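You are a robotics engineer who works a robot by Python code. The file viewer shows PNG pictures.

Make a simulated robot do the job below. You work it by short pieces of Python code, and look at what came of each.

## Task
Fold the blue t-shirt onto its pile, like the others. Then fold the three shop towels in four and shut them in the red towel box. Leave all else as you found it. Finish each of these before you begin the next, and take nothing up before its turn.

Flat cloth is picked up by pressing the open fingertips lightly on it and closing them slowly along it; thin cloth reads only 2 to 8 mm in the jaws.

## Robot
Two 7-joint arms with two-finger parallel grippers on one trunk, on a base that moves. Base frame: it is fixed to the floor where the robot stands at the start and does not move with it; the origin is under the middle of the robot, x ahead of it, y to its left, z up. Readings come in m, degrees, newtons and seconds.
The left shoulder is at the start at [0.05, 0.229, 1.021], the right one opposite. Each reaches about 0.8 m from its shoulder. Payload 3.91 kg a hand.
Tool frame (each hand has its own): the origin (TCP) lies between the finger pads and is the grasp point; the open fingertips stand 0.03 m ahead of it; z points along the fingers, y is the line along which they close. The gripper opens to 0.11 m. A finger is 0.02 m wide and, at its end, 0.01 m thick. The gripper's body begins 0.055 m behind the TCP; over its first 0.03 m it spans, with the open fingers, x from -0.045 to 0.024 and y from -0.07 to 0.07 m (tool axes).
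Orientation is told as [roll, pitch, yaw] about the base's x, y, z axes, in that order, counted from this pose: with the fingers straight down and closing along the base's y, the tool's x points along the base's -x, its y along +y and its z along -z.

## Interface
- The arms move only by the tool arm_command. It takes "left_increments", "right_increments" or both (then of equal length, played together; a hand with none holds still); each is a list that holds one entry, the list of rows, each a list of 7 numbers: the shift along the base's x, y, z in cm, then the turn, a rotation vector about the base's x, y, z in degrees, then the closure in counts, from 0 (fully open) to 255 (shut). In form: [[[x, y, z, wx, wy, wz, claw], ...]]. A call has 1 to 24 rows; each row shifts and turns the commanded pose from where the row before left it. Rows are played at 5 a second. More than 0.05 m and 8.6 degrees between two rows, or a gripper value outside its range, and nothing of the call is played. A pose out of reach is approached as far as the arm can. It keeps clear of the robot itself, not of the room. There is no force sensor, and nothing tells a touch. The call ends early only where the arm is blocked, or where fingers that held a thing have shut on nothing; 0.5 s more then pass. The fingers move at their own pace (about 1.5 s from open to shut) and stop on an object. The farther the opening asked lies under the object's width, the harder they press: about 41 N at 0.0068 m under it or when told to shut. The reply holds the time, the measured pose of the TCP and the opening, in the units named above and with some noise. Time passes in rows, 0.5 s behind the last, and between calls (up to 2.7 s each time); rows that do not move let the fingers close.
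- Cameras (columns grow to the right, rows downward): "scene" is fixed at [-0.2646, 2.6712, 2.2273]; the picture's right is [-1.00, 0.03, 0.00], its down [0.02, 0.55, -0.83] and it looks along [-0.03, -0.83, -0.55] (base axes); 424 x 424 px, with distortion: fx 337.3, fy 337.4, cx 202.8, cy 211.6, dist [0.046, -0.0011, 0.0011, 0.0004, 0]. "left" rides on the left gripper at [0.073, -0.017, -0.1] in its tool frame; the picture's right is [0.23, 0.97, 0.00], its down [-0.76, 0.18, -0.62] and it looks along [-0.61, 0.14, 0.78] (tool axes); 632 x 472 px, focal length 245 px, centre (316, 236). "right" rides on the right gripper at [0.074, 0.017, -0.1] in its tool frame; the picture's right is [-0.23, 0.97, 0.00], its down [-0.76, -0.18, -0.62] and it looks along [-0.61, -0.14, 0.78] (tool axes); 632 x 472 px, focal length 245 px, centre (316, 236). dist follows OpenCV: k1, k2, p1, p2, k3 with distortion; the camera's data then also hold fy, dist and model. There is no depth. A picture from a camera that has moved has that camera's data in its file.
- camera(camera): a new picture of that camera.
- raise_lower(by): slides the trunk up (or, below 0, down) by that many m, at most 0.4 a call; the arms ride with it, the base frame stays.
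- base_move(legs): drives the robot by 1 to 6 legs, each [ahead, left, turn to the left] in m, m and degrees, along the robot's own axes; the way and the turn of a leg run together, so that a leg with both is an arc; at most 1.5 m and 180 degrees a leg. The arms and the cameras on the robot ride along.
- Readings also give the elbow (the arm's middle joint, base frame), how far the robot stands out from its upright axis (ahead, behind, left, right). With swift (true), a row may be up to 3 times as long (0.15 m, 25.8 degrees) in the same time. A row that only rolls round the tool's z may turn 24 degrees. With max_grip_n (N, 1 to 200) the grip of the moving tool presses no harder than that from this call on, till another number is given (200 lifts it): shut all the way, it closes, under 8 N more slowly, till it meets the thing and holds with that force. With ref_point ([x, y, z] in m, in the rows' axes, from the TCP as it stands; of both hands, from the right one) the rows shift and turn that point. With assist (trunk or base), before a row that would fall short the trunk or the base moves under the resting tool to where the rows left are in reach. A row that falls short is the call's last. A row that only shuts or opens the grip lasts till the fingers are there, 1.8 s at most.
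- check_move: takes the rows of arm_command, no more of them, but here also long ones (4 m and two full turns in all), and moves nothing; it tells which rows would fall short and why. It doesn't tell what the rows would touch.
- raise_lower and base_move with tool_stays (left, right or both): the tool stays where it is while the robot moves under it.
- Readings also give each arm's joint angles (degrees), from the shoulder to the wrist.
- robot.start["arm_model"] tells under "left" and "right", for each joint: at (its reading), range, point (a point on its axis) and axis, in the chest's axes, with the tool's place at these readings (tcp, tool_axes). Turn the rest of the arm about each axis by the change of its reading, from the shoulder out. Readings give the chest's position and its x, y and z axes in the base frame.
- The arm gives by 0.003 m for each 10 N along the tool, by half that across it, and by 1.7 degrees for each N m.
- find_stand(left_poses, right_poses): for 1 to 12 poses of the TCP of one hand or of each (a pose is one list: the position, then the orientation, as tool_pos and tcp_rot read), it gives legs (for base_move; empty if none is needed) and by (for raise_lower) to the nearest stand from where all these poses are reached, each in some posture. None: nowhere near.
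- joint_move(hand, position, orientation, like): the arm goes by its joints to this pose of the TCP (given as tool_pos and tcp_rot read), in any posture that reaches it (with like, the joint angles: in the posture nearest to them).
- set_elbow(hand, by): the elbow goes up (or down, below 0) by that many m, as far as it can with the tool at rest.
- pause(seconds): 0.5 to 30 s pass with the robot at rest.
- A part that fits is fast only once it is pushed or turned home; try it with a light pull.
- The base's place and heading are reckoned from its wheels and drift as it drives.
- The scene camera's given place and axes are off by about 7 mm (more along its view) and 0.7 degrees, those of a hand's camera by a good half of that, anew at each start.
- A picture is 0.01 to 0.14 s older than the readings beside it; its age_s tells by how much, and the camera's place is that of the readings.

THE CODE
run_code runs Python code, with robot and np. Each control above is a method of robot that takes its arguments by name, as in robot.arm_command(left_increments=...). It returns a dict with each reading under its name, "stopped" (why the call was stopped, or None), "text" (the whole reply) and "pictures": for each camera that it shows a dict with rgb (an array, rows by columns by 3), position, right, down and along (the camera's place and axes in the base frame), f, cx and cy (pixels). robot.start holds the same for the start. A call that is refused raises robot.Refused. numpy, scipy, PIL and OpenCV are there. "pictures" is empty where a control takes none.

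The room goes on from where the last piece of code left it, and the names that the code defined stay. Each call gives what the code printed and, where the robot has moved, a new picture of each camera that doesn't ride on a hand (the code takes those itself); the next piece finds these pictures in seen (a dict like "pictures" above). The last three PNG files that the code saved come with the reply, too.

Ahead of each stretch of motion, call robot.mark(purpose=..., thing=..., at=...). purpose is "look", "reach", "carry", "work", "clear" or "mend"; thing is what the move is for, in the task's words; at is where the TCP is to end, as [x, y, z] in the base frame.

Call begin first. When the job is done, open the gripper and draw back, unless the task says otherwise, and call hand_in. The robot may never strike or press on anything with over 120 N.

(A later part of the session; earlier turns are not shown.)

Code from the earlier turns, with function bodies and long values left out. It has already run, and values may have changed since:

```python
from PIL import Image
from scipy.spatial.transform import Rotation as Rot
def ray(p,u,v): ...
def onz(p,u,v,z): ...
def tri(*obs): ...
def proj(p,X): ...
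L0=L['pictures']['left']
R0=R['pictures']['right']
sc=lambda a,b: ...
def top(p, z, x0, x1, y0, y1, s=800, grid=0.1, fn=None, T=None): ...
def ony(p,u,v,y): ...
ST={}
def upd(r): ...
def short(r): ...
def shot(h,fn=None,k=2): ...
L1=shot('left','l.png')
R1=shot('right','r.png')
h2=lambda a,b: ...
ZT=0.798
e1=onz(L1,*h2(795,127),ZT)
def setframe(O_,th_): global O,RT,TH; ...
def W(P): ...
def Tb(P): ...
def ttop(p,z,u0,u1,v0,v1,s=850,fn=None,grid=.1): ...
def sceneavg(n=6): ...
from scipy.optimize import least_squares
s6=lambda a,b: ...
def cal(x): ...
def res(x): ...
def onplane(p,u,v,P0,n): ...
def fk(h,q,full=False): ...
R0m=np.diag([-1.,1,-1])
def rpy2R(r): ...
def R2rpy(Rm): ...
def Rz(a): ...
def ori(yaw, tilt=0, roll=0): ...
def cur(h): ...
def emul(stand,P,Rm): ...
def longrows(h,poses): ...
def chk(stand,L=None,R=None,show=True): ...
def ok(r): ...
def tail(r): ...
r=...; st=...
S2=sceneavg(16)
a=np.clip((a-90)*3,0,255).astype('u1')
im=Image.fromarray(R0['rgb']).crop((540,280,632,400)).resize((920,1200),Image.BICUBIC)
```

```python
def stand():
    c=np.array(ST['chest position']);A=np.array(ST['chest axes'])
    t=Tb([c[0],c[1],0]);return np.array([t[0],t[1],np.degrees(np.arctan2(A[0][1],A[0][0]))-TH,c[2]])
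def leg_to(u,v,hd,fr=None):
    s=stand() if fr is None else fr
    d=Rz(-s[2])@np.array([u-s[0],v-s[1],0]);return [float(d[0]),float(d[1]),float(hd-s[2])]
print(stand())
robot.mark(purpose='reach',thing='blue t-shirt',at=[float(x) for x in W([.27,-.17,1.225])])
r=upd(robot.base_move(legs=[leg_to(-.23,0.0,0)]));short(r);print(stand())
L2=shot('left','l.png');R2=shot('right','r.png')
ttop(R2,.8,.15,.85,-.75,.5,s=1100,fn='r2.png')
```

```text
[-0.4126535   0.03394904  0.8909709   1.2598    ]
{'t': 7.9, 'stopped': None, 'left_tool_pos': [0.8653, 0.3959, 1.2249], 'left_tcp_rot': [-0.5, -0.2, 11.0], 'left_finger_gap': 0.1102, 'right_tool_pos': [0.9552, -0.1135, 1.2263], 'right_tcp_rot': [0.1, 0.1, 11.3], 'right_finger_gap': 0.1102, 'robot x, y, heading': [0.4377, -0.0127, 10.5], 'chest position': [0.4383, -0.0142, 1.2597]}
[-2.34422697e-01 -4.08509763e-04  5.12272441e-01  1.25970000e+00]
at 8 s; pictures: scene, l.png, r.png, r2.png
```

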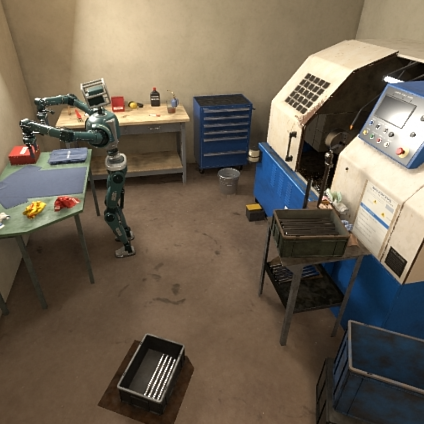

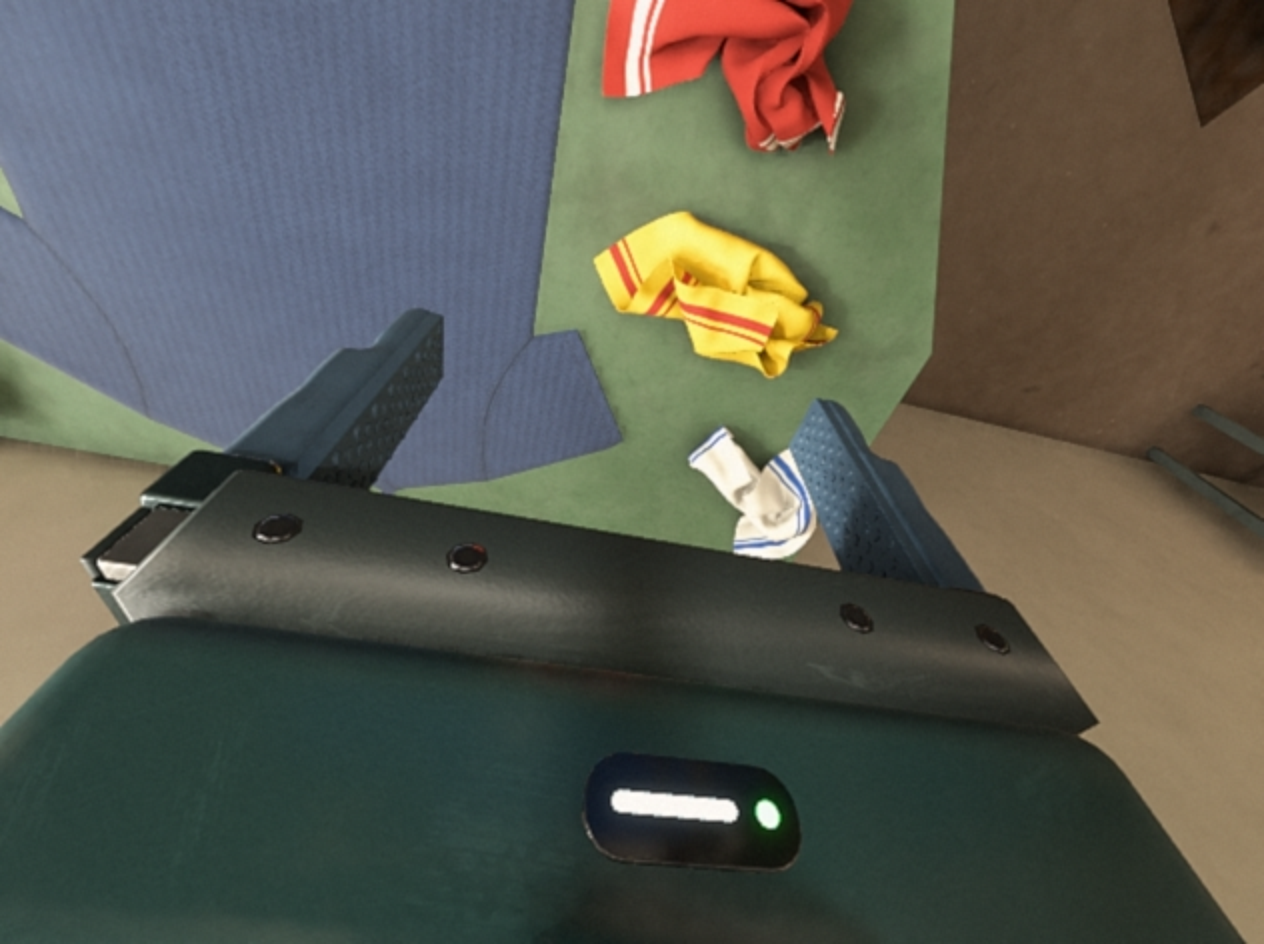

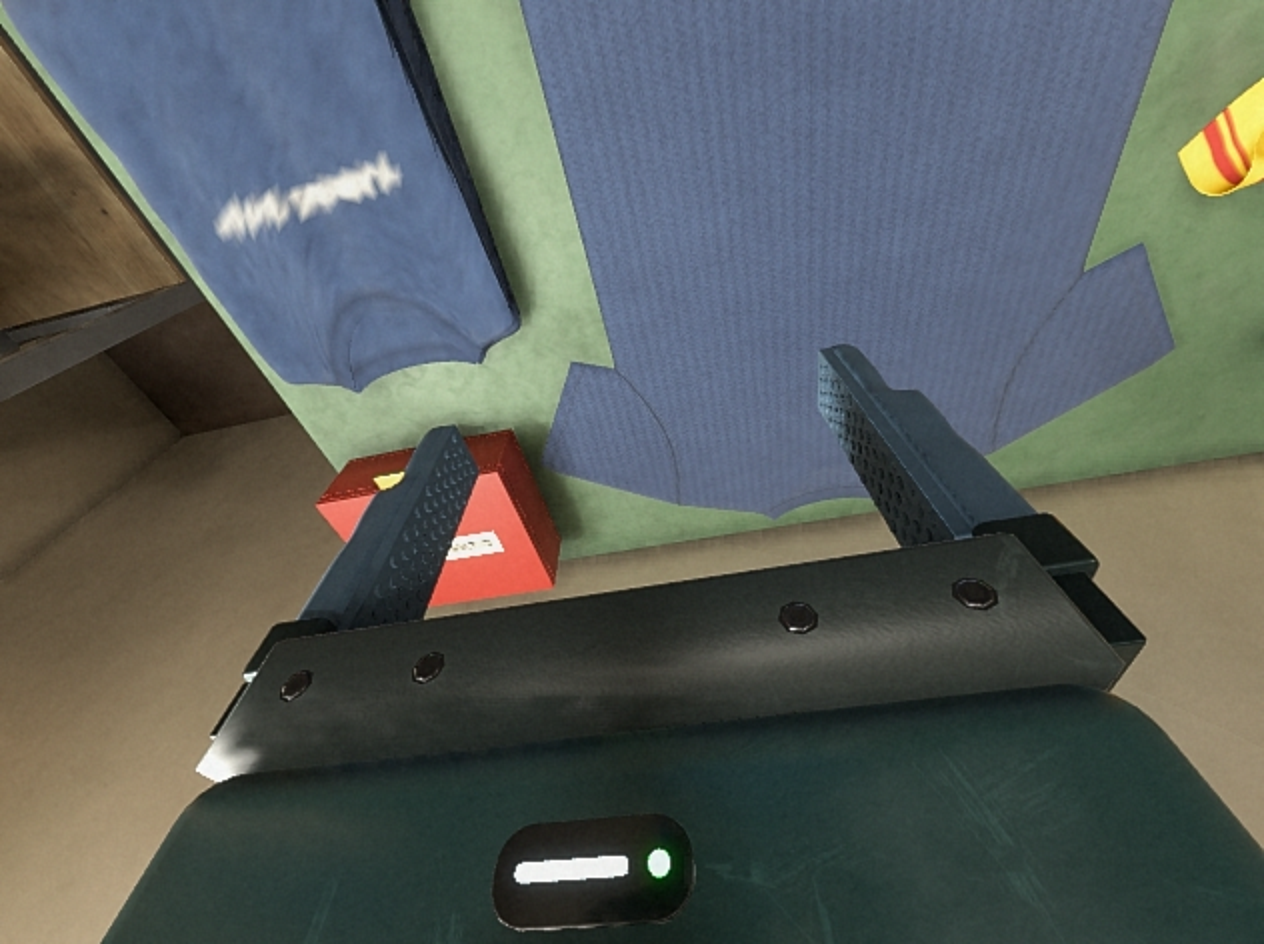

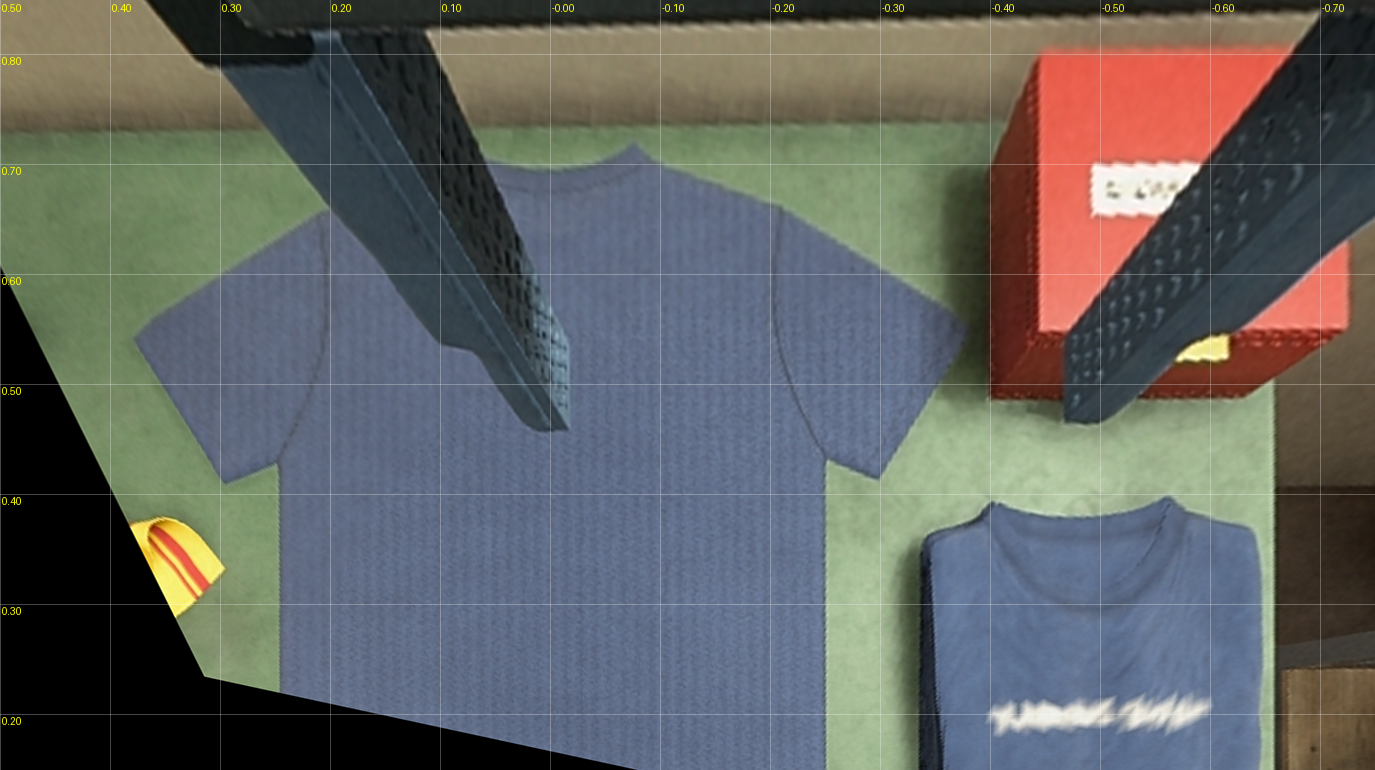

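```python
from scipy.interpolate import PchipInterpolator, CubicSpline
from scipy.spatial.transform import Slerp
CMD={};GAP={'left':.11,'right':.11}
def sync(hs=('left','right')):
    for h in hs: CMD[h]=cur(h)
def cT(h): return Tb(CMD[h][0]),RT.T@CMD[h][1]
def mT(h):
    p,Rm=cur(h);return Tb(p),RT.T@Rm
def claw(g): return float(np.clip(round(255*(1-g/.11)),0,255))
def plan(wp,v=.2,w=36,ease=True,dur=None):
    # wp: {hand:[(P,R,gap),...]} in the table frame; None keeps the value
    K={}
    for h,l in wp.items():
        p,Rm=cT(h);g=GAP[h];k=[(p,Rm,g)]
        for P,Rn,gg in l:
            p=p if P is None else np.array(P,float);Rm=Rm if Rn is None else Rn;g=g if gg is None else gg;k.append((p,Rm,g))
        K[h]=k
    n=len(next(iter(K.values())));vs=v if np.ndim(v) else [v]*(n-1);ts=[0]
    for i in range(1,n):
        d=max(max(np.linalg.norm(k[i][0]-k[i-1][0])/vs[i-1],np.degrees(Rot.from_matrix(k[i][1]@k[i-1][1].T).magnitude())/w) for k in K.values())
        if dur is not None and dur[i-1]: d=max(d,dur[i-1])
        ts.append(ts[-1]+max(d,.05))
    ts=np.array(ts);T=ts[-1];N=max(1,int(np.ceil(T/.2))+(1 if ease and T>.3 else 0))
    while True:
        wv=np.ones(N)
        if ease and N>=3: wv[0]=wv[-1]=.45
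        tt=np.clip(np.cumsum(wv)/wv.sum()*T,0,T);out={};good=True;poses={}
        for h,k in K.items():
            Ps=PchipInterpolator(ts,np.array([x[0] for x in k]))(tt) if n>2 else np.array([k[0][0]+(k[1][0]-k[0][0])*t/T for t in tt])
            Rs=Slerp(ts,Rot.from_matrix([x[1] for x in k]))(tt).as_matrix();gs=np.interp(tt,ts,[x[2] for x in k])
            p,Rm=CMD[h];rows=[];ps=[]
            for P,Rn,g in zip(Ps,Rs,gs):
                P=W(P);Rn=RT@Rn;d=(P-p)*100;rv=np.degrees(Rot.from_matrix(Rn@Rm.T).as_rotvec())
                if np.linalg.norm(d)>4.95 or np.linalg.norm(rv)>8.5: good=False
                rows.append([*map(float,d),*map(float,rv),claw(g)]);ps.append((P,Rn,g));p,Rm=P,Rn
            out[h]=rows;poses[h]=ps
        if good: return out,poses
        N+=1
def check(out):
    N=len(next(iter(out.values())));k=int(np.ceil(N/24));kw={}
    for h,rows in out.items():
        rr=[]
        for i in range(0,N,k):
            c=rows[i:i+k];Rm=Rot.identity()
            for x in c: Rm=Rot.from_rotvec(np.radians(x[3:6]))*Rm
            rr.append([*map(float,np.sum([x[:3] for x in c],0)),*map(float,np.degrees(Rm.as_rotvec())),c[-1][6]])
        kw[h+'_increments']=[rr]
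    return robot.check_move(**kw)
def play(out,poses,**kw):
    N=len(next(iter(out.values())));k=int(np.ceil(N/24));m=int(np.ceil(N/k))
    for i in range(0,N,m):
        r=upd(robot.arm_command(**{h+'_increments':[rows[i:i+m]] for h,rows in out.items()},**kw))
        for h in out:
            P,Rn,g=poses[h][min(N,i+m)-1];CMD[h]=(P,Rn);GAP[h]=g
        if r['stopped'] or any('short' in k for k in r):
            print('STOP',r['text']);sync(list(out));return r
    return r
def rep():
    for h in('left','right'):
        p,Rm=mT(h);c,Rc=cT(h)
        print(h,'at',p.round(4),'rpy',R2rpy(Rm).round(1),'lag mm',((p-c)*1000).round(1),'gap',ST[h+'_finger_gap'],'q',ST[h+'_joint angles'])
    print('t',ST['t'],'stand',stand().round(3))
def go(L=None,R=None,v=.2,w=36,ease=True,dur=None,dry=False,force=False,quiet=False,**kw):
    wp={}
    if L: wp['left']=L
    if R: wp['right']=R
    out,poses=plan(wp,v,w,ease,dur);c=check(out)
    if not ok(c):
        print('CHECK',len(next(iter(out.values()))),c['text'])
        if not force:
            if dry: return False
            raise RuntimeError('not reachable')
    if dry: return True
    r=play(out,poses,**kw)
    if not quiet: rep()
    if r['stopped'] and not force: raise RuntimeError('stopped')
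    return r
def mark(p,t,at): robot.mark(purpose=p,thing=t,at=[float(x) for x in W(at)])
def drive(*legs,**kw):
    r=upd(robot.base_move(legs=list(legs),**kw));sync()
    if r['stopped']: print('BASE',r['text'])
    print('stand',stand().round(3));return r
def trunk(z,**kw):
    r=upd(robot.raise_lower(by=float(z-ST['chest position'][2]),**kw));sync()
    if r['stopped']: print('TRUNK',r['text'])
    return r
# refine heights from the four still views
print('table corner',tri((L1,*h2(795,127)),(L0,*h2(795,438))))
print('sleeve L tip',Tb(tri((L2,*h2(622,440)),(R2,*h2(1174,347)),(R1,*h2(1079,478)))[0]))
print('sleeve L low',Tb(tri((L2,*h2(579,330)),(R2,*h2(1143,242)),(L1,*h2(525,453)),(R1,*h2(1044,405)))[0]))
print('armpit L',Tb(tri((L2,*h2(534,336)),(R2,*h2(1084,271)),(L1,*h2(487,455)),(R1,*h2(1000,425)))[0]))
print('armpit R',Tb(tri((L2,*h2(23,218)),(R2,*h2(614,368)),(L1,*h2(57,370)),(R1,*h2(613,487)))[0]))
print('box top corner',Tb(tri((R2,*h2(499,472)),(R1,*h2(515,577)))[0]),'bottom',Tb(tri((R2,*h2(512,430)),(R1,*h2(528,531)))[0]))
print('pile print',Tb(tri((R2,*h2(398,175)),(R1,*h2(447,368)))[0]),Tb(tri((R2,*h2(217,228)),(R1,*h2(298,399)))[0]), 'collar',Tb(tri((R2,*h2(483,362)),(R1,*h2(503,487)))[0]))
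mark('reach','blue t-shirt',[.32,.17,1.02])
trunk(1.05)
drive(leg_to(-.145,-.08,50));rep();print(ST['text'])
```

```text
table corner (array([0.59015446, 0.4906105 , 0.78440818]), [0.0222, 0.0222])
sleeve L tip [0.54270445 0.3772459  0.80094442]
sleeve L low [0.41177577 0.29769622 0.79888079]
armpit L [0.4295723  0.24952005 0.7998954 ]
armpit R [ 0.43091188 -0.25271805  0.80001482]
box top corner [ 0.48872918 -0.39938982  0.88888792] bottom [ 0.48870524 -0.39883401  0.80176357]
pile print [ 0.19993478 -0.38414207  0.83880864] [ 0.20347003 -0.57073766  0.83333578] collar [ 0.38465517 -0.39187451  0.82133471]
BASE t: 17.2
left_tool_pos: [0.6881, 0.5274, 1.0155]
left_tcp_rot: [-0.5, -0.2, 38.8]
left_finger_gap: 0.1102
left_joint angles: [123.8, 50.7, -112.0, 83.5, 110.4, -97.0, 30.2]
left_elbow: [0.3959, 0.4651, 1.1601]
right_tool_pos: [1.0049, 0.1184, 1.0167]
right_tcp_rot: [0.1, 0.1, 39.1]
right_finger_gap: 0.1102
right_joint angles: [116.8, 38.2, -100.3, 87.6, -69.3, 97.4, -131.7]
right_elbow: [0.9729, -0.1771, 1.1611]
trunk travel left (down, up): [-0.269, 0.234]
robot x, y, heading: [0.502, -0.0378, 38.6]
stands out: [0.54, 0.3, 0.52, 0.47]
chest position: [0.5017, -0.035, 1.049]
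chest axes: [[0.7818, 0.6235, 0.0], [-0.6235, 0.7818, 0.0], [0.0, 0.0, 1.0]]
stopped in leg 1: the robot was blocked (the scanner: something stands in the base's way); the commanded pose is now the measured one
stand [-0.176 -0.032 28.325  1.049]
left at [0.1077 0.4881 1.0155] rpy [-0.5 -0.2 28.6] lag mm [0. 0. 0.] gap 0.1102 q [123.8, 50.7, -112.0, 83.5, 110.4, -97.0, 30.2]
right at [0.3467 0.0293 1.0167] rpy [ 0.1  0.1 28.9] lag mm [0. 0. 0.] gap 0.1102 q [116.8, 38.2, -100.3, 87.6, -69.3, 97.4, -131.7]
t 17.2 stand [-0.176 -0.032 28.325  1.049]
t: 17.2
left_tool_pos: [0.6881, 0.5274, 1.0155]
left_tcp_rot: [-0.5, -0.2, 38.8]
left_finger_gap: 0.1102
left_joint angles: [123.8, 50.7, -112.0, 83.5, 110.4, -97.0, 30.2]
left_elbow: [0.3959, 0.4651, 1.1601]
right_tool_pos: [1.0049, 0.1184, 1.0167]
right_tcp_rot: [0.1, 0.1, 39.1]
right_finger_gap: 0.1102
right_joint angles: [116.8, 38.2, -100.3, 87.6, -69.3, 97.4, -131.7]
right_elbow: [0.9729, -0.1771, 1.1611]
trunk travel left (down, up): [-0.269, 0.234]
robot x, y, heading: [0.502, -0.0378, 38.6]
stands out: [0.54, 0.3, 0.52, 0.47]
chest position: [0.5017, -0.035, 1.049]
chest axes: [[0.7818, 0.6235, 0.0], [-0.6235, 0.7818, 0.0], [0.0, 0.0, 1.0]]
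stopped in leg 1: the robot was blocked (the scanner: something stands in the base's way); the commanded pose is now the measured one
at 17 s; pictures: scene
```

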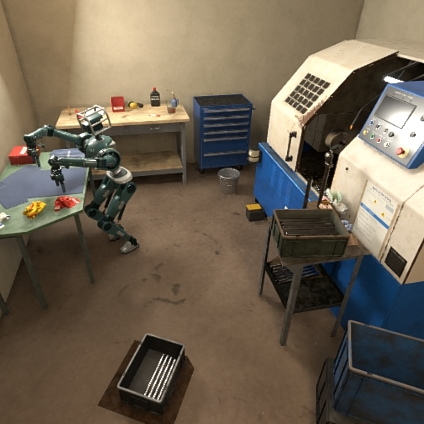

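```python
S3=sceneavg(8)
Image.fromarray(S3['rgb']).crop((0,90,170,290)).resize((1020,1200),Image.BICUBIC).save('s.png')
L3=shot('left','l.png');R3=shot('right','r.png')
def pose6(P,Rm): return [*map(float,W(P)),*map(float,R2rpy(RT@Rm))]
r=robot.find_stand(left_poses=[pose6([.66,.11,.83],ori(0,30))],right_poses=[pose6([.66,-.11,.83],ori(0,30))]);print(r['text'])
r=robot.find_stand(right_poses=[pose6([.70,-.11,.83],ori(0,0))]);print(r['text'])
r=robot.find_stand(right_poses=[pose6([.525,.335,.825],ori(31,35))]);print(r['text'])
```

```text
legs: None
by: None
legs: None
by: None
legs: [[0.075, 0.225, 0.0], [0.0, 0.0, 30.0]]
by: 0.0
at 17 s; pictures: scene, s.png, l.png, r.png
```

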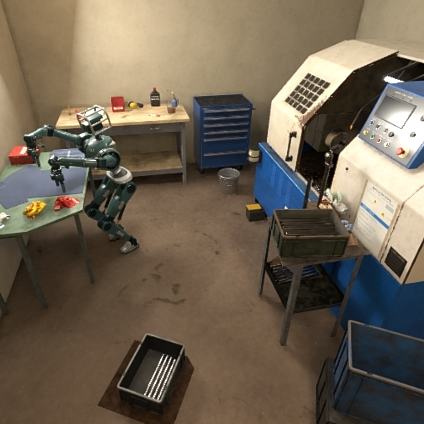

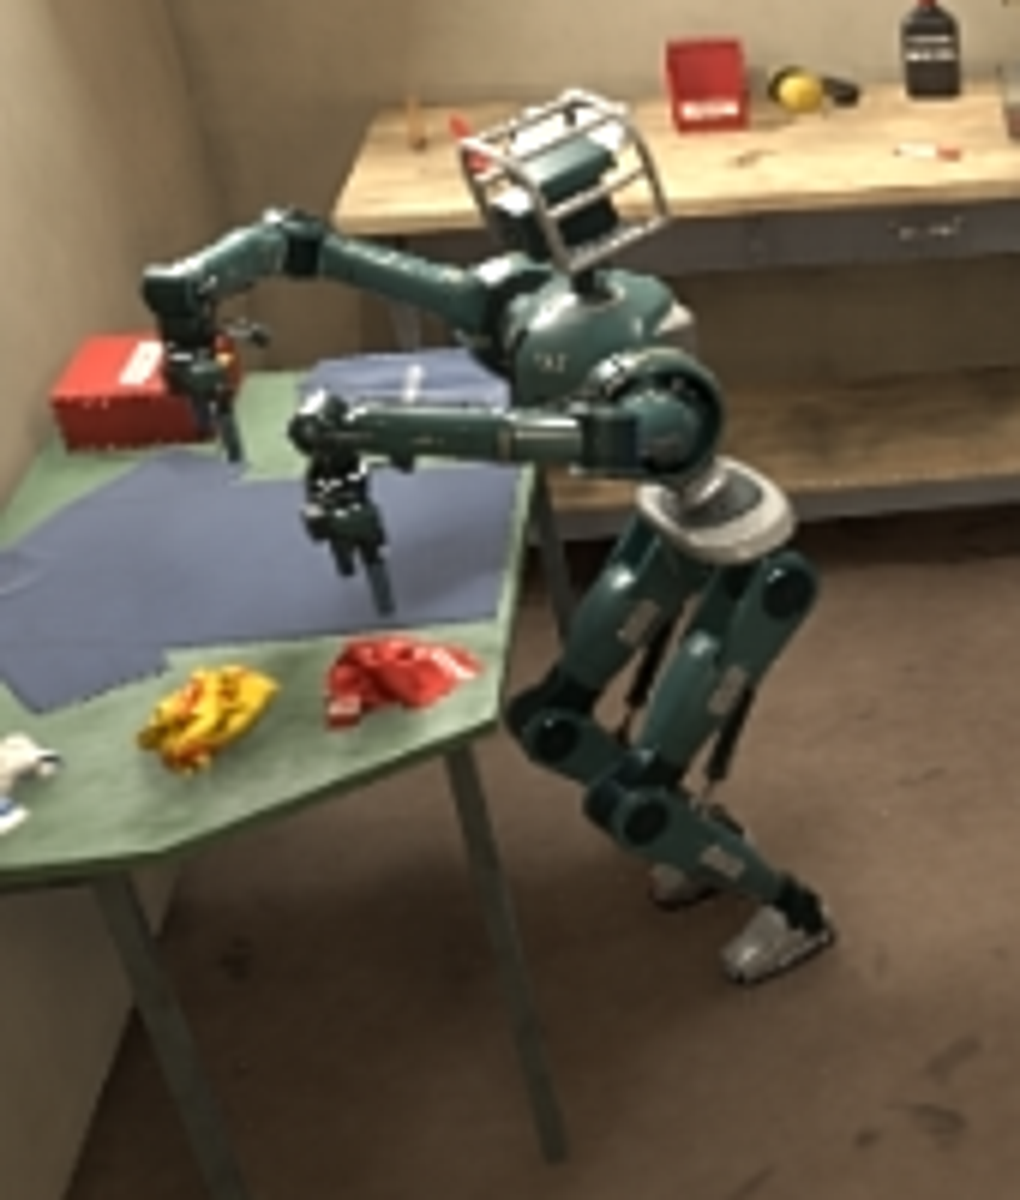

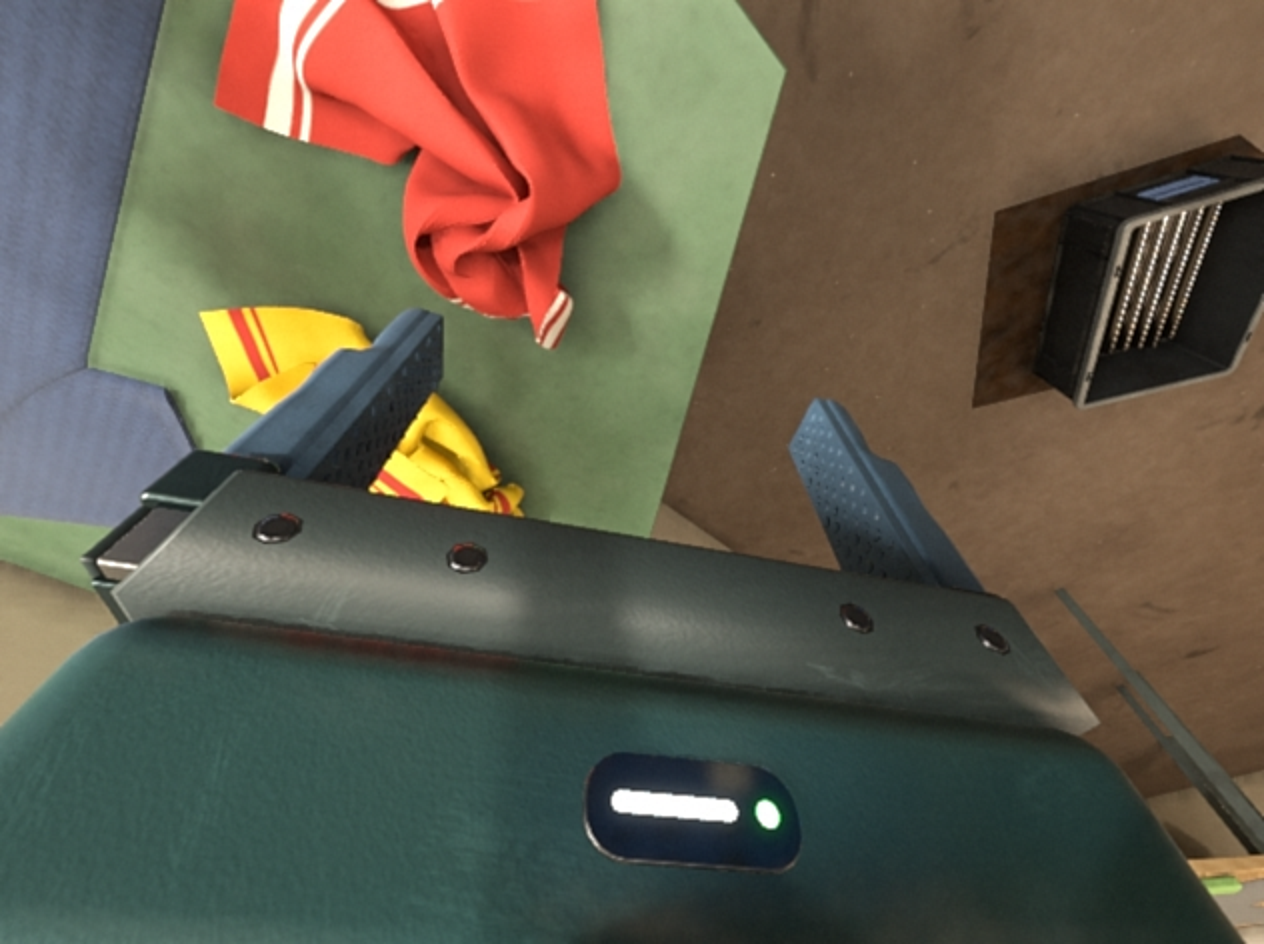

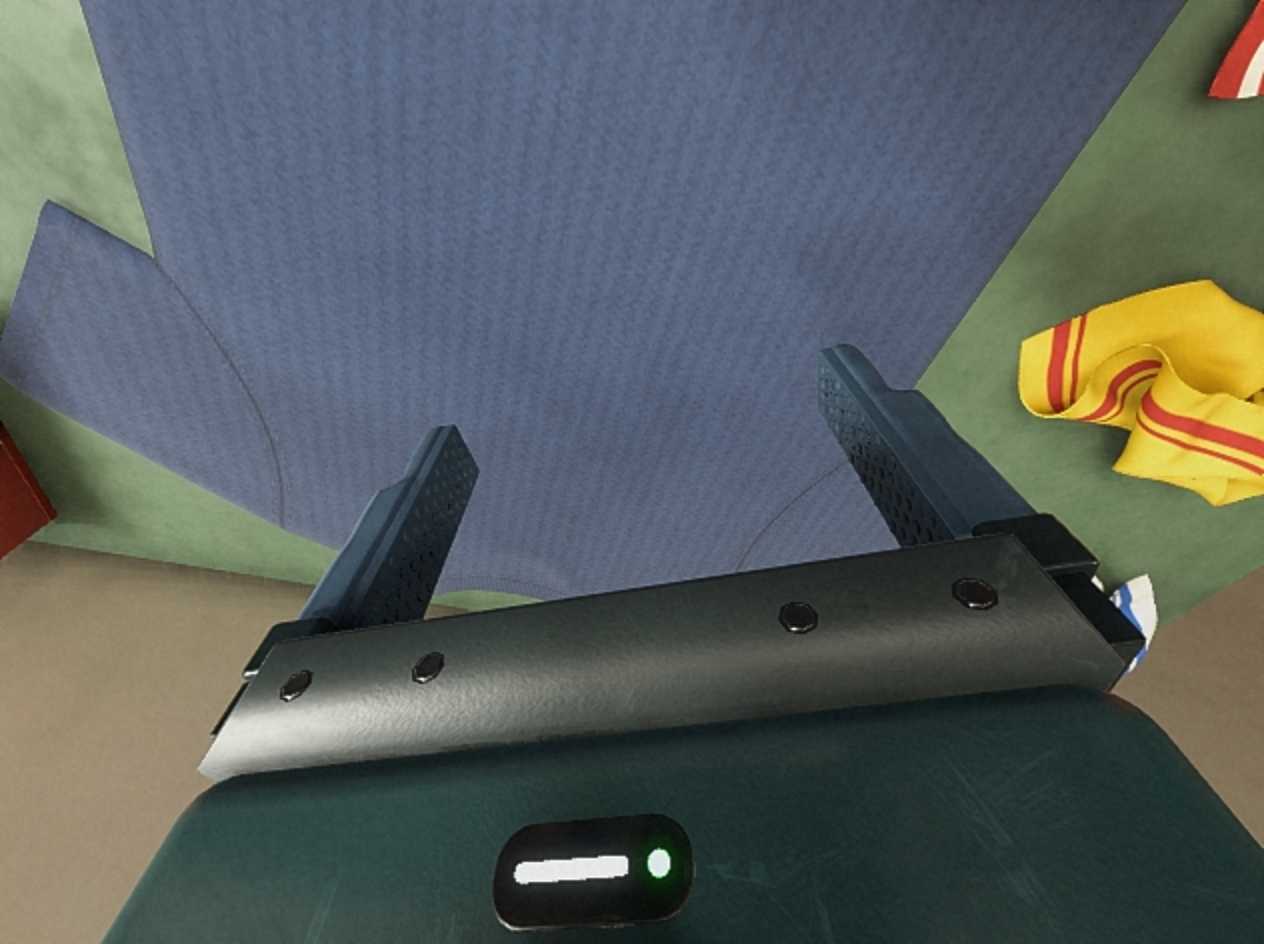

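```python
def fs(L=None,R=None):
    kw={}
    if L: kw['left_poses']=[pose6(*x) for x in L]
    if R: kw['right_poses']=[pose6(*x) for x in R]
    r=robot.find_stand(**kw)
    if r['legs'] is None: return None
    s=stand().copy()
    for a,l,t in r['legs']:
        d=Rz(s[2])@np.array([a,l,0]);s[0]+=d[0];s[1]+=d[1];s[2]+=t
    s[3]+=r['by'];return s.round(3)
for u in (.40,.44,.47,.5,.53,.56,.6):
    print(u,'both',fs([([u,.2,.83],ori(0))],[([u,-.2,.83],ori(0))]),'right',fs(None,[([u+.1,-.0,.83],ori(0))]),'left',fs([([u+.1,.0,.83],ori(0))]))
```

```text
0.4 both [-0.14  -0.098 -1.675  1.049] right [-2.1100e-01  3.4000e-02  8.8325e+01  1.0490e+00] left [ -0.242  -0.068 -61.675   1.049]
0.44 both [-0.14  -0.098 -1.675  1.049] right [-2.1100e-01  3.4000e-02  8.8325e+01  1.0490e+00] left [ -0.242  -0.068 -61.675   1.049]
0.47 both [-0.145  0.069 -1.675  1.049] right [-2.1100e-01  3.4000e-02  8.8325e+01  1.0490e+00] left None
0.5 both None right None left None
0.53 both None right None left None
0.56 both None right None left None
0.6 both None right None left None
at 17 s; pictures: scene
```

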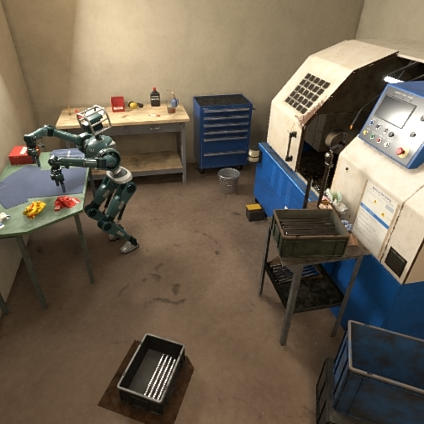

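```python
def clr(hd): return .10*np.cos(np.radians(hd))+.18*abs(np.sin(np.radians(hd)))+.015
for hd in (28,40,50,60):
  for v0 in (-.08,-.04,0,.04,.08):
    st=(-clr(hd),v0,hd,1.05)
    res_=[]
    for yaw,t in ((35,35),(35,42),(45,42)):
        r=chk(st,R=[([.45,.25,.95],ori(yaw,t)),([.525,.335,.825],ori(yaw,t)),([.53,.135,.97],ori(0,25)),([.53,-.065,.835],ori(-25,20))],show=False);res_.append(ok(r))
    for o in (ori(0,0),ori(0,-20),ori(-30,-20)):
        r=chk(st,L=[([.05,.235,.95],ori(0)),([.05,.235,.83],ori(0)),([.05,.135,.9],o),([.05,.035,.835],o)],R=[([.45,.2,.95],ori(35,40)),([.45,.2,.9],ori(35,40)),([.53,.135,.97],ori(0,25)),([.53,-.065,.835],ori(-25,20))],show=False);res_.append('left' not in r['text'])
    print(np.round(st,3),res_)
```

```text
[-0.188 -0.08  28.     1.05 ] [False, False, False, True, True, True]
[-0.188 -0.04  28.     1.05 ] [False, False, False, True, True, True]
[-0.188  0.    28.     1.05 ] [False, False, False, False, True, True]
[-0.188  0.04  28.     1.05 ] [False, True, False, False, True, True]
[-0.188  0.08  28.     1.05 ] [True, True, True, False, False, False]
[-0.207 -0.08  40.     1.05 ] [False, False, False, True, True, True]
[-0.207 -0.04  40.     1.05 ] [False, False, False, True, True, True]
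[-0.207  0.    40.     1.05 ] [False, True, True, False, True, True]
[-0.207  0.04  40.     1.05 ] [True, True, True, False, False, False]
[-0.207  0.08  40.     1.05 ] [True, True, True, False, False, False]
[-0.217 -0.08  50.     1.05 ] [False, False, False, True, True, True]
[-2.17e-01 -4.00e-02  5.00e+01  1.05e+00] [False, True, True, True, True, False]
[-0.217  0.    50.     1.05 ] [True, True, True, False, False, False]
[-2.17e-01  4.00e-02  5.00e+01  1.05e+00] [True, True, True, False, False, False]
[-0.217  0.08  50.     1.05 ] [True, True, True, False, False, False]
[-0.221 -0.08  60.     1.05 ] [True, True, True, True, False, False]
[-2.21e-01 -4.00e-02  6.00e+01  1.05e+00] [True, True, True, False, False, False]
[-0.221  0.    60.     1.05 ] [True, True, True, False, False, False]
[-2.21e-01  4.00e-02  6.00e+01  1.05e+00] [True, True, True, False, False, False]
[-0.221  0.08  60.     1.05 ] [True, True, True, False, False, False]
at 17 s; pictures: scene
```

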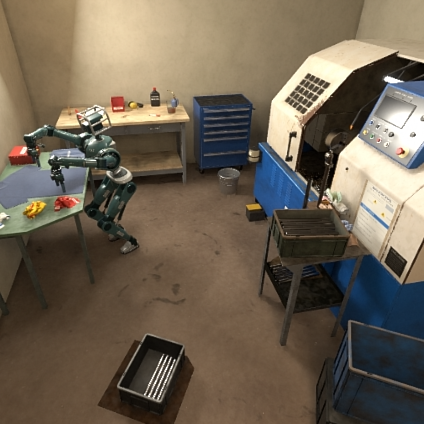

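```python
np.set_printoptions(suppress=True,precision=4)
print('corner',Tb(e1),Tb(onz(L3,*h2(786,70),ZT)),'armpitL',Tb(onz(L3,*h2(88,368),.8)),'armpitR',Tb(onz(R3,*h2(156,258),.8)),'slR',Tb(onz(R3,*h2(49,200),.8)))
mark('reach','blue t-shirt',[.525,.335,.87])
drive(leg_to(-.185,.06,30))
go(L=[([.07,.30,.95],ori(10),.08),([.055,.232,.865],ori(0),.05)],R=[([.45,.25,.95],ori(33,25),.08),([.523,.333,.86],ori(33,38),.05)])
L4=shot('left','l.png');R4=shot('right','r.png')
```

```text
corner [-0.      0.4881  0.798 ] [-0.0021  0.4906  0.798 ] armpitL [0.4277 0.2523 0.8   ] armpitR [ 0.433  -0.2499  0.8   ] slR [ 0.4141 -0.2991  0.8   ]
stand [-0.186  0.058 30.12   1.049]
left at [0.0548 0.2324 0.8652] rpy [ 0.  0. -0.] lag mm [-0.2  0.4  0.2] gap 0.05 q [113.6, 18.3, -109.7, 125.1, 102.6, -68.0, 70.3]
right at [0.5225 0.333  0.8597] rpy [ -0.1 -38.1  33.2] lag mm [-0.5  0.  -0.3] gap 0.05 q [89.9, 6.1, -103.2, 34.1, -98.9, 48.8, -147.1]
t 21.8 stand [-0.186  0.058 30.12   1.05 ]
at 22 s; pictures: scene, l.png, r.png
```

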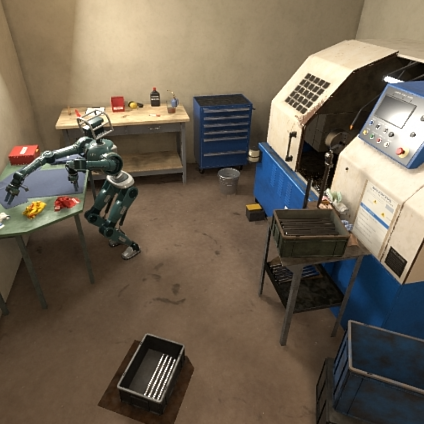

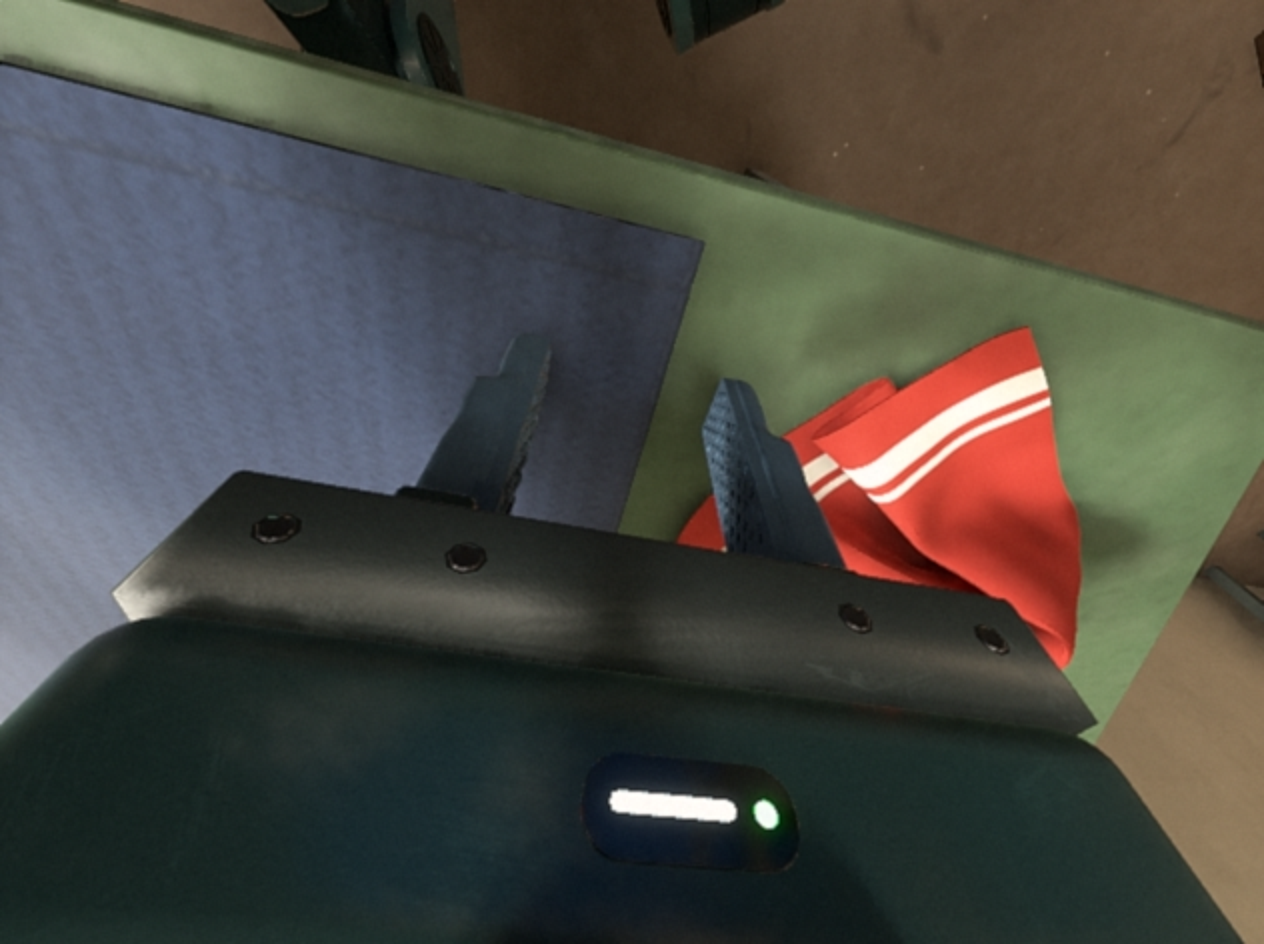

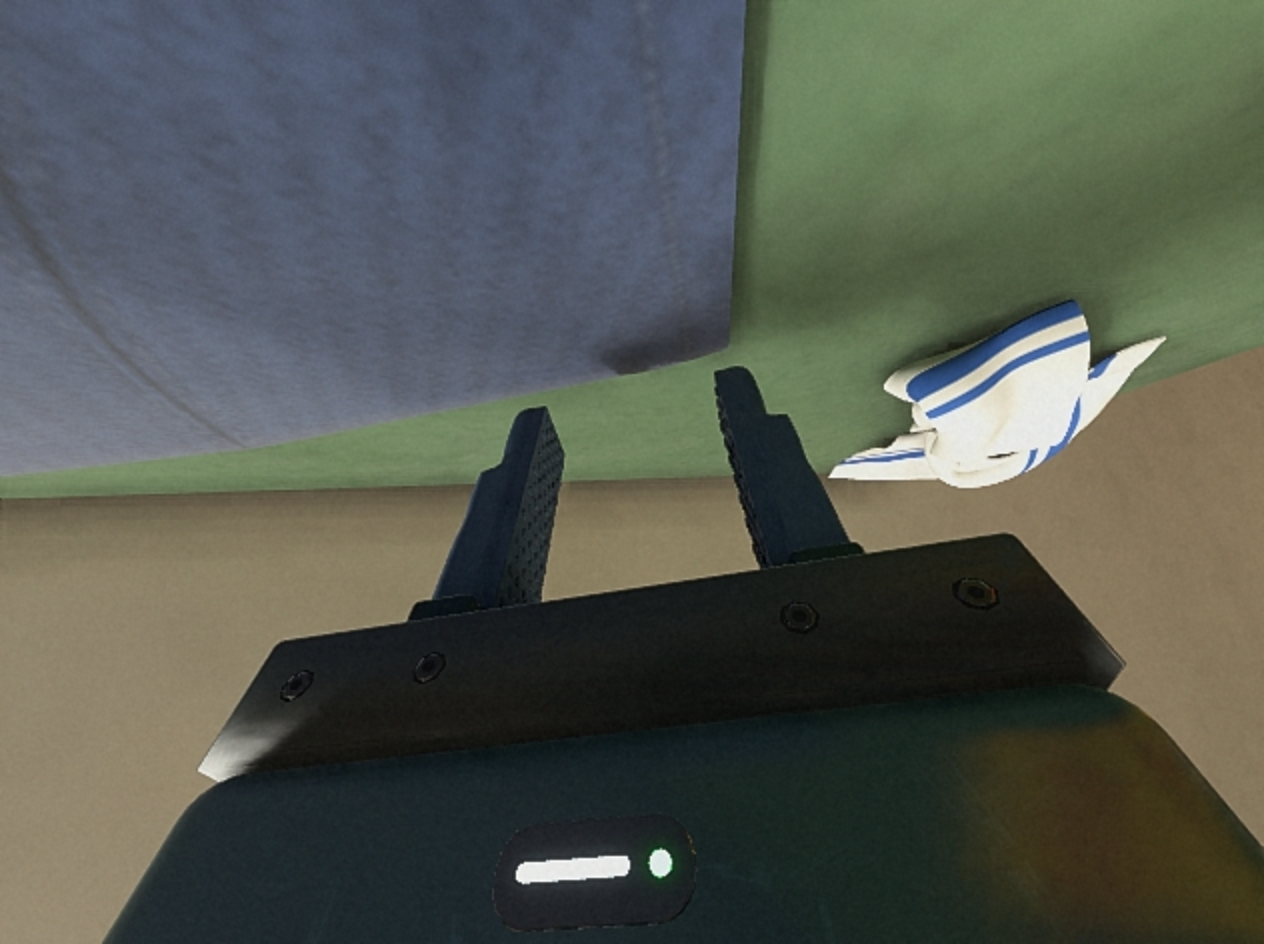

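```python
def tips(h,g=None):
    p,Rm=cur(h);g=ST[h+'_finger_gap'] if g is None else g
    return np.array([p+Rm@np.array([x,s*g/2,.03]) for s in(-1,1) for x in(.01,-.01)])
for h,p in(('left',L4),('right',R4)):
    print(h,(proj(p,tips(h))[0]*2).round(0).tolist(),Tb(p['position']))
print('hemL',Tb(onz(L4,*h2(704,242),.8)),Tb(tri((L4,*h2(704,242)),(L1,*h2(520,65)),(L0,*h2(520,447)))[0]))
print('edge',Tb(onz(L4,*h2(300,55),ZT)),Tb(onz(L4,*h2(1200,312),ZT)))
print('sleeve tip',Tb(onz(R4,*h2(728,348),.8)),Tb(tri((R4,*h2(728,348)),(L2,*h2(622,440)),(R2,*h2(1174,347)))[0]),Tb(onz(R4,*h2(745,0),.8)))
a=Image.fromarray(L4['rgb']).crop((220,140,420,270)).resize((1200,780),Image.BICUBIC);a.save('l.png')
a=Image.fromarray(R4['rgb']).crop((220,160,420,290)).resize((1200,780),Image.BICUBIC);a.save('r.png')
```

```text
left [[555.0, 353.0], [546.0, 412.0], [722.0, 388.0], [701.0, 442.0]] [-0.0185  0.2154  0.9653]
right [[545.0, 389.0], [566.0, 443.0], [712.0, 353.0], [720.0, 412.0]] [0.4131 0.282  0.893 ]
hemL [0.0143 0.246  0.8   ] [0.0161 0.247  0.7972]
edge [-0.0048  0.1298  0.798 ] [-0.0024  0.4205  0.798 ]
sleeve tip [0.562  0.4008 0.8   ] [0.536  0.3759 0.8114] [0.4561 0.3344 0.8   ]
at 22 s; pictures: l.png, r.png
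```

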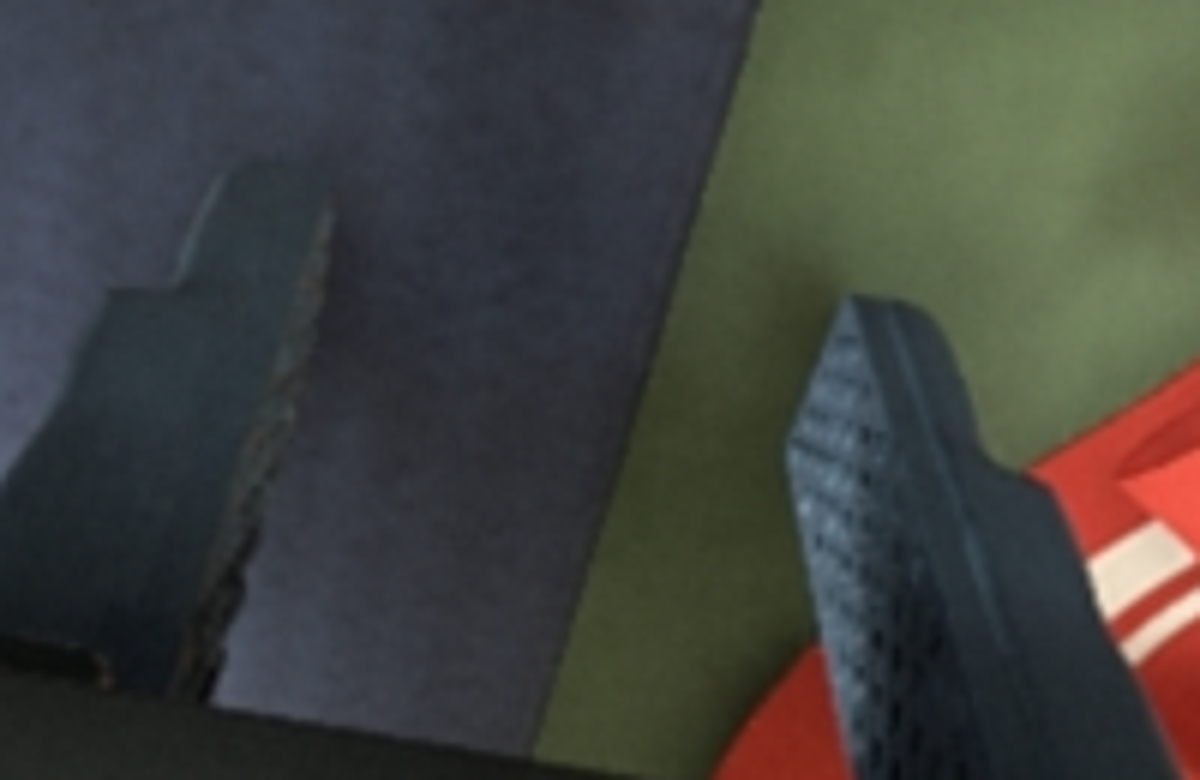

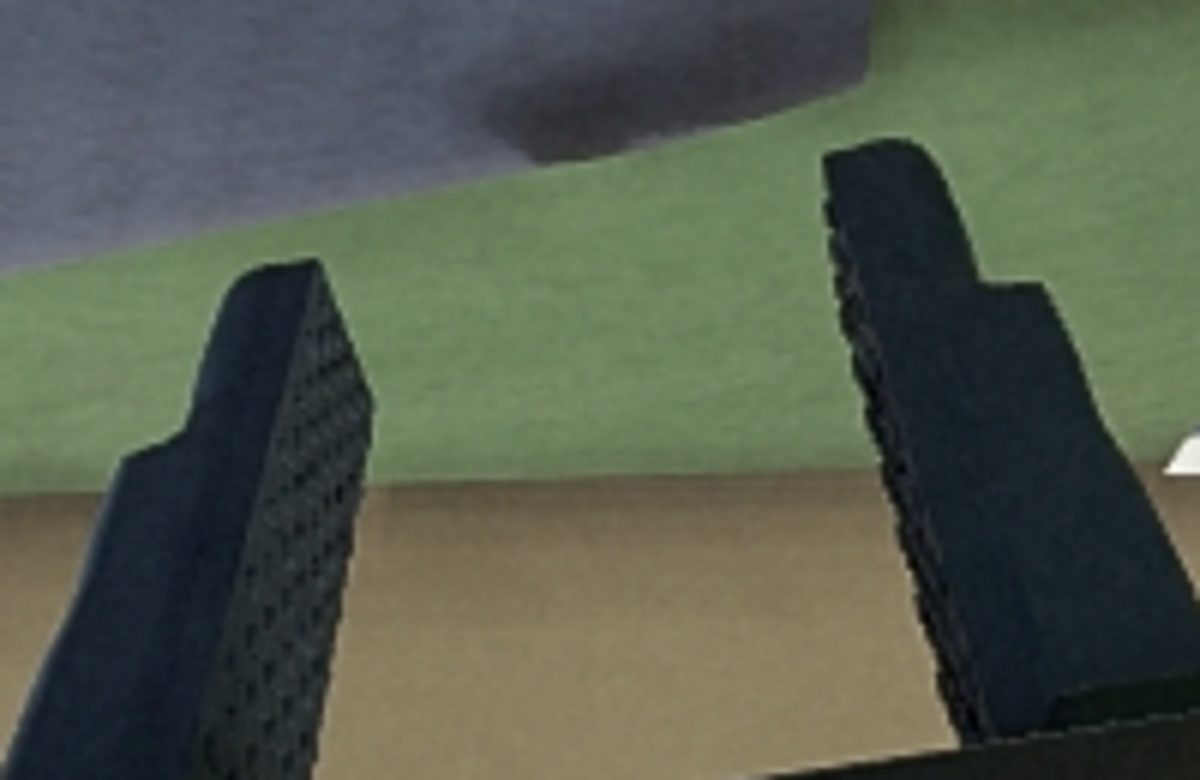

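```python
NOM={'left':dict(pos=np.array([.073,-.017,-.1])),'right':dict(pos=np.array([.074,.017,-.1]))}
for h,p in(('left',L4),('right',R4)):
    P,Rm=cur(h);NOM[h]=dict(pos=Rm.T@(p['position']-P),ax=Rm.T@np.array([p['right'],p['down'],p['along']]).T);print(h,NOM[h])
def fixcam(p,x):
    A=np.array([p['right'],p['down'],p['along']]).T;q=dict(p)
    q['position']=p['position']+A@x[3:];A2=A@Rot.from_rotvec(x[:3]).as_matrix()
    q['right'],q['down'],q['along']=A2.T;return q
def toolcam(h): 
    A=NOM[h]['ax'];return dict(position=NOM[h]['pos'],right=A[:,0],down=A[:,1],along=A[:,2],f=245.1,cx=316.,cy=236.)
c6=lambda a,b,ox,oy:(ox+a/6-.5+1/12,oy+b/6-.5+1/12)
g1=.0551;g2=.025
FO={'left':[([.01,-g1],h2(441,316)),([-.01,-g1],h2(443,378)),([.01,g1],h2(817,399)),([-.01,g1],h2(790,446)),([.01,g2],c6(850,295,220,140)),([-.01,g2],c6(787,447,220,140))],
'right':[([.01,-g1],h2(455,426)),([-.01,-g1],h2(479,469)),([.01,g1],h2(818,351)),([-.01,g1],h2(819,408)),([.01,-g2],c6(318,258,220,160)),([-.01,-g2],c6(373,403,220,160)),([.01,g2],c6(822,158,220,160))]}
TR=[[('left',L1,487,455),('right',R1,1000,425),('left',L2,534,336),('right',R2,1084,271),('left',L3,88,368)],
[('left',L1,57,370),('right',R1,613,487),('left',L2,23,218),('right',R2,614,368),('right',R3,156,258)],
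[('left',L0,520,447),('left',L1,520,65),('left',L4,704,242)],
[('right',R0,672,555),('right',R1,512,135)],
[('left',L1,532,295),('right',R1,1101,227),('left',L2,604,96),('left',L3,215,105),('right',R3,1209,96)],
[('left',L1,533,402),('right',R1,1066,347),('left',L2,594,260),('right',R2,1178,153),('left',L3,199,312),('right',R3,1022,342)],
[('left',L2,622,440),('right',R2,1174,347),('right',R1,1079,478),('right',R4,728,348)],
[('left',L1,795,127),('left',L3,786,70)],
[('left',L1,525,453),('right',R1,1044,405),('left',L2,579,330),('right',R2,1143,242),('left',L3,165,388)]]
def resid(x,show=False):
    X={'left':x[:6],'right':x[6:12]};r=[];w=x[12]
    for h in FO:
        c=fixcam(toolcam(h),X[h])
        for (a,b),uv in FO[h]: r+=list((proj(c,[a*w,b,.03+x[13]])[0]-uv)/1.)
        r+=list(X[h][:3]/.007)+list(X[h][3:]/.004)
    r+=[(w-1)/.1,x[13]/.001]
    for t in TR:
        ob=[(fixcam(p,X[h]),*h2(a,b)) for h,p,a,b in t];P,_=tri(*ob)
        if show: print(Tb(P),_)
        for p,a,b in ob:
            uv,z=proj(p,P);r+=list((uv-[a,b])/np.hypot(.7,.002*245/z))
    return np.array(r)
so=least_squares(resid,np.r_[np.zeros(12),1,0]);x=so.x
print(np.degrees(x[:3]),x[3:6],np.degrees(x[6:9]),x[9:12],x[12:]);print(resid(x,True)[:38].round(1))
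HC={'left':x[:6],'right':x[6:12]}
RAW={}
def shot(h,fn=None,k=2):
    p=robot.camera(camera=h)['pictures'][h]
    if fn:
        im=Image.fromarray(p['rgb']); im.resize((im.size[0]*k,im.size[1]*k),Image.BICUBIC).save(fn)
    return fixcam(p,HC[h])
L0,L1,L2,L3,L4=[fixcam(p,HC['left']) for p in(L0,L1,L2,L3,L4)];R0,R1,R2,R3,R4=[fixcam(p,HC['right']) for p in(R0,R1,R2,R3,R4)]
```

```text
left {'pos': array([ 0.0733, -0.0171, -0.1001]), 'ax': array([[ 0.2257, -0.7635, -0.6051],
       [ 0.9742,  0.177 ,  0.1402],
       [ 0.0001, -0.6211,  0.7837]])}
right {'pos': array([ 0.0735,  0.0169, -0.1   ]), 'ax': array([[-0.2293, -0.7631, -0.6042],
       [ 0.9733, -0.1783, -0.144 ],
       [ 0.0022, -0.6211,  0.7837]])}
[0.6721 0.333  0.0454] [-0.0007  0.0053  0.002 ] [-0.1622  0.4779  0.0288] [-0.0011 -0.0046 -0.0015] [ 0.9254 -0.0003]
[0.4261 0.2544 0.8009] [0.0019, 0.002, 0.0013, 0.0013, 0.0023]
[ 0.4301 -0.2483  0.7978] [0.0012, 0.0019, 0.0009, 0.0019, 0.0002]
[0.0171 0.2486 0.7983] [0.0013, 0.0025, 0.0014]
[ 0.0155 -0.2458  0.8007] [0.0001, 0.0001]
[0.1982 0.2861 0.8097] [0.0007, 0.0003, 0.0013, 0.002, 0.0022]
[0.3309 0.3029 0.7992] [0.0013, 0.0009, 0.0011, 0.0008, 0.0013, 0.0008]
[0.5334 0.3782 0.8105] [0.0012, 0.0023, 0.002, 0.0028]
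[-0.0024  0.4926  0.7928] [0.001, 0.001]
[0.407  0.3012 0.8019] [0.0009, 0.0005, 0.0005, 0.0011, 0.0007]
[ 0.9  0.7 -0.  -0.2 -0.8 -0.4 -0.1  0.5 -0.6 -0.1  0.1  0.4  1.7  0.8
  0.1 -0.2  1.3  0.5 -0.5 -0.2 -0.1  1.1  0.6 -0.5 -0.1 -1.   0.4  0.4
  0.7  0.3 -0.9 -0.1 -0.4  1.2  0.1 -0.3 -1.1 -0.4]
at 22 s; pictures: none, as the robot has not moved
```

```python
mark('reach','blue t-shirt',[.5135,.33,.828])
go(L=[([.052,.222,.828],ori(0),.045)],R=[([.5135,.33,.828],ori(32,38),.045)],v=.05)
L5=shot('left','l.png');R5=shot('right','r.png')
```

```text
left at [0.0522 0.2212 0.8316] rpy [-0.3 -0.2 -0. ] lag mm [ 0.2 -0.8  3.6] gap 0.0439 q [110.5, 14.8, -113.5, 125.0, 97.1, -64.0, 74.3]
right at [0.5145 0.3309 0.8357] rpy [  0.2 -38.9  31.8] lag mm [1.  0.9 7.7] gap 0.0442 q [88.5, 7.6, -105.5, 38.6, -102.6, 46.3, -140.0]
t 23.3 stand [-0.188  0.057 30.12   1.049]
at 23 s; pictures: scene, l.png, r.png
```

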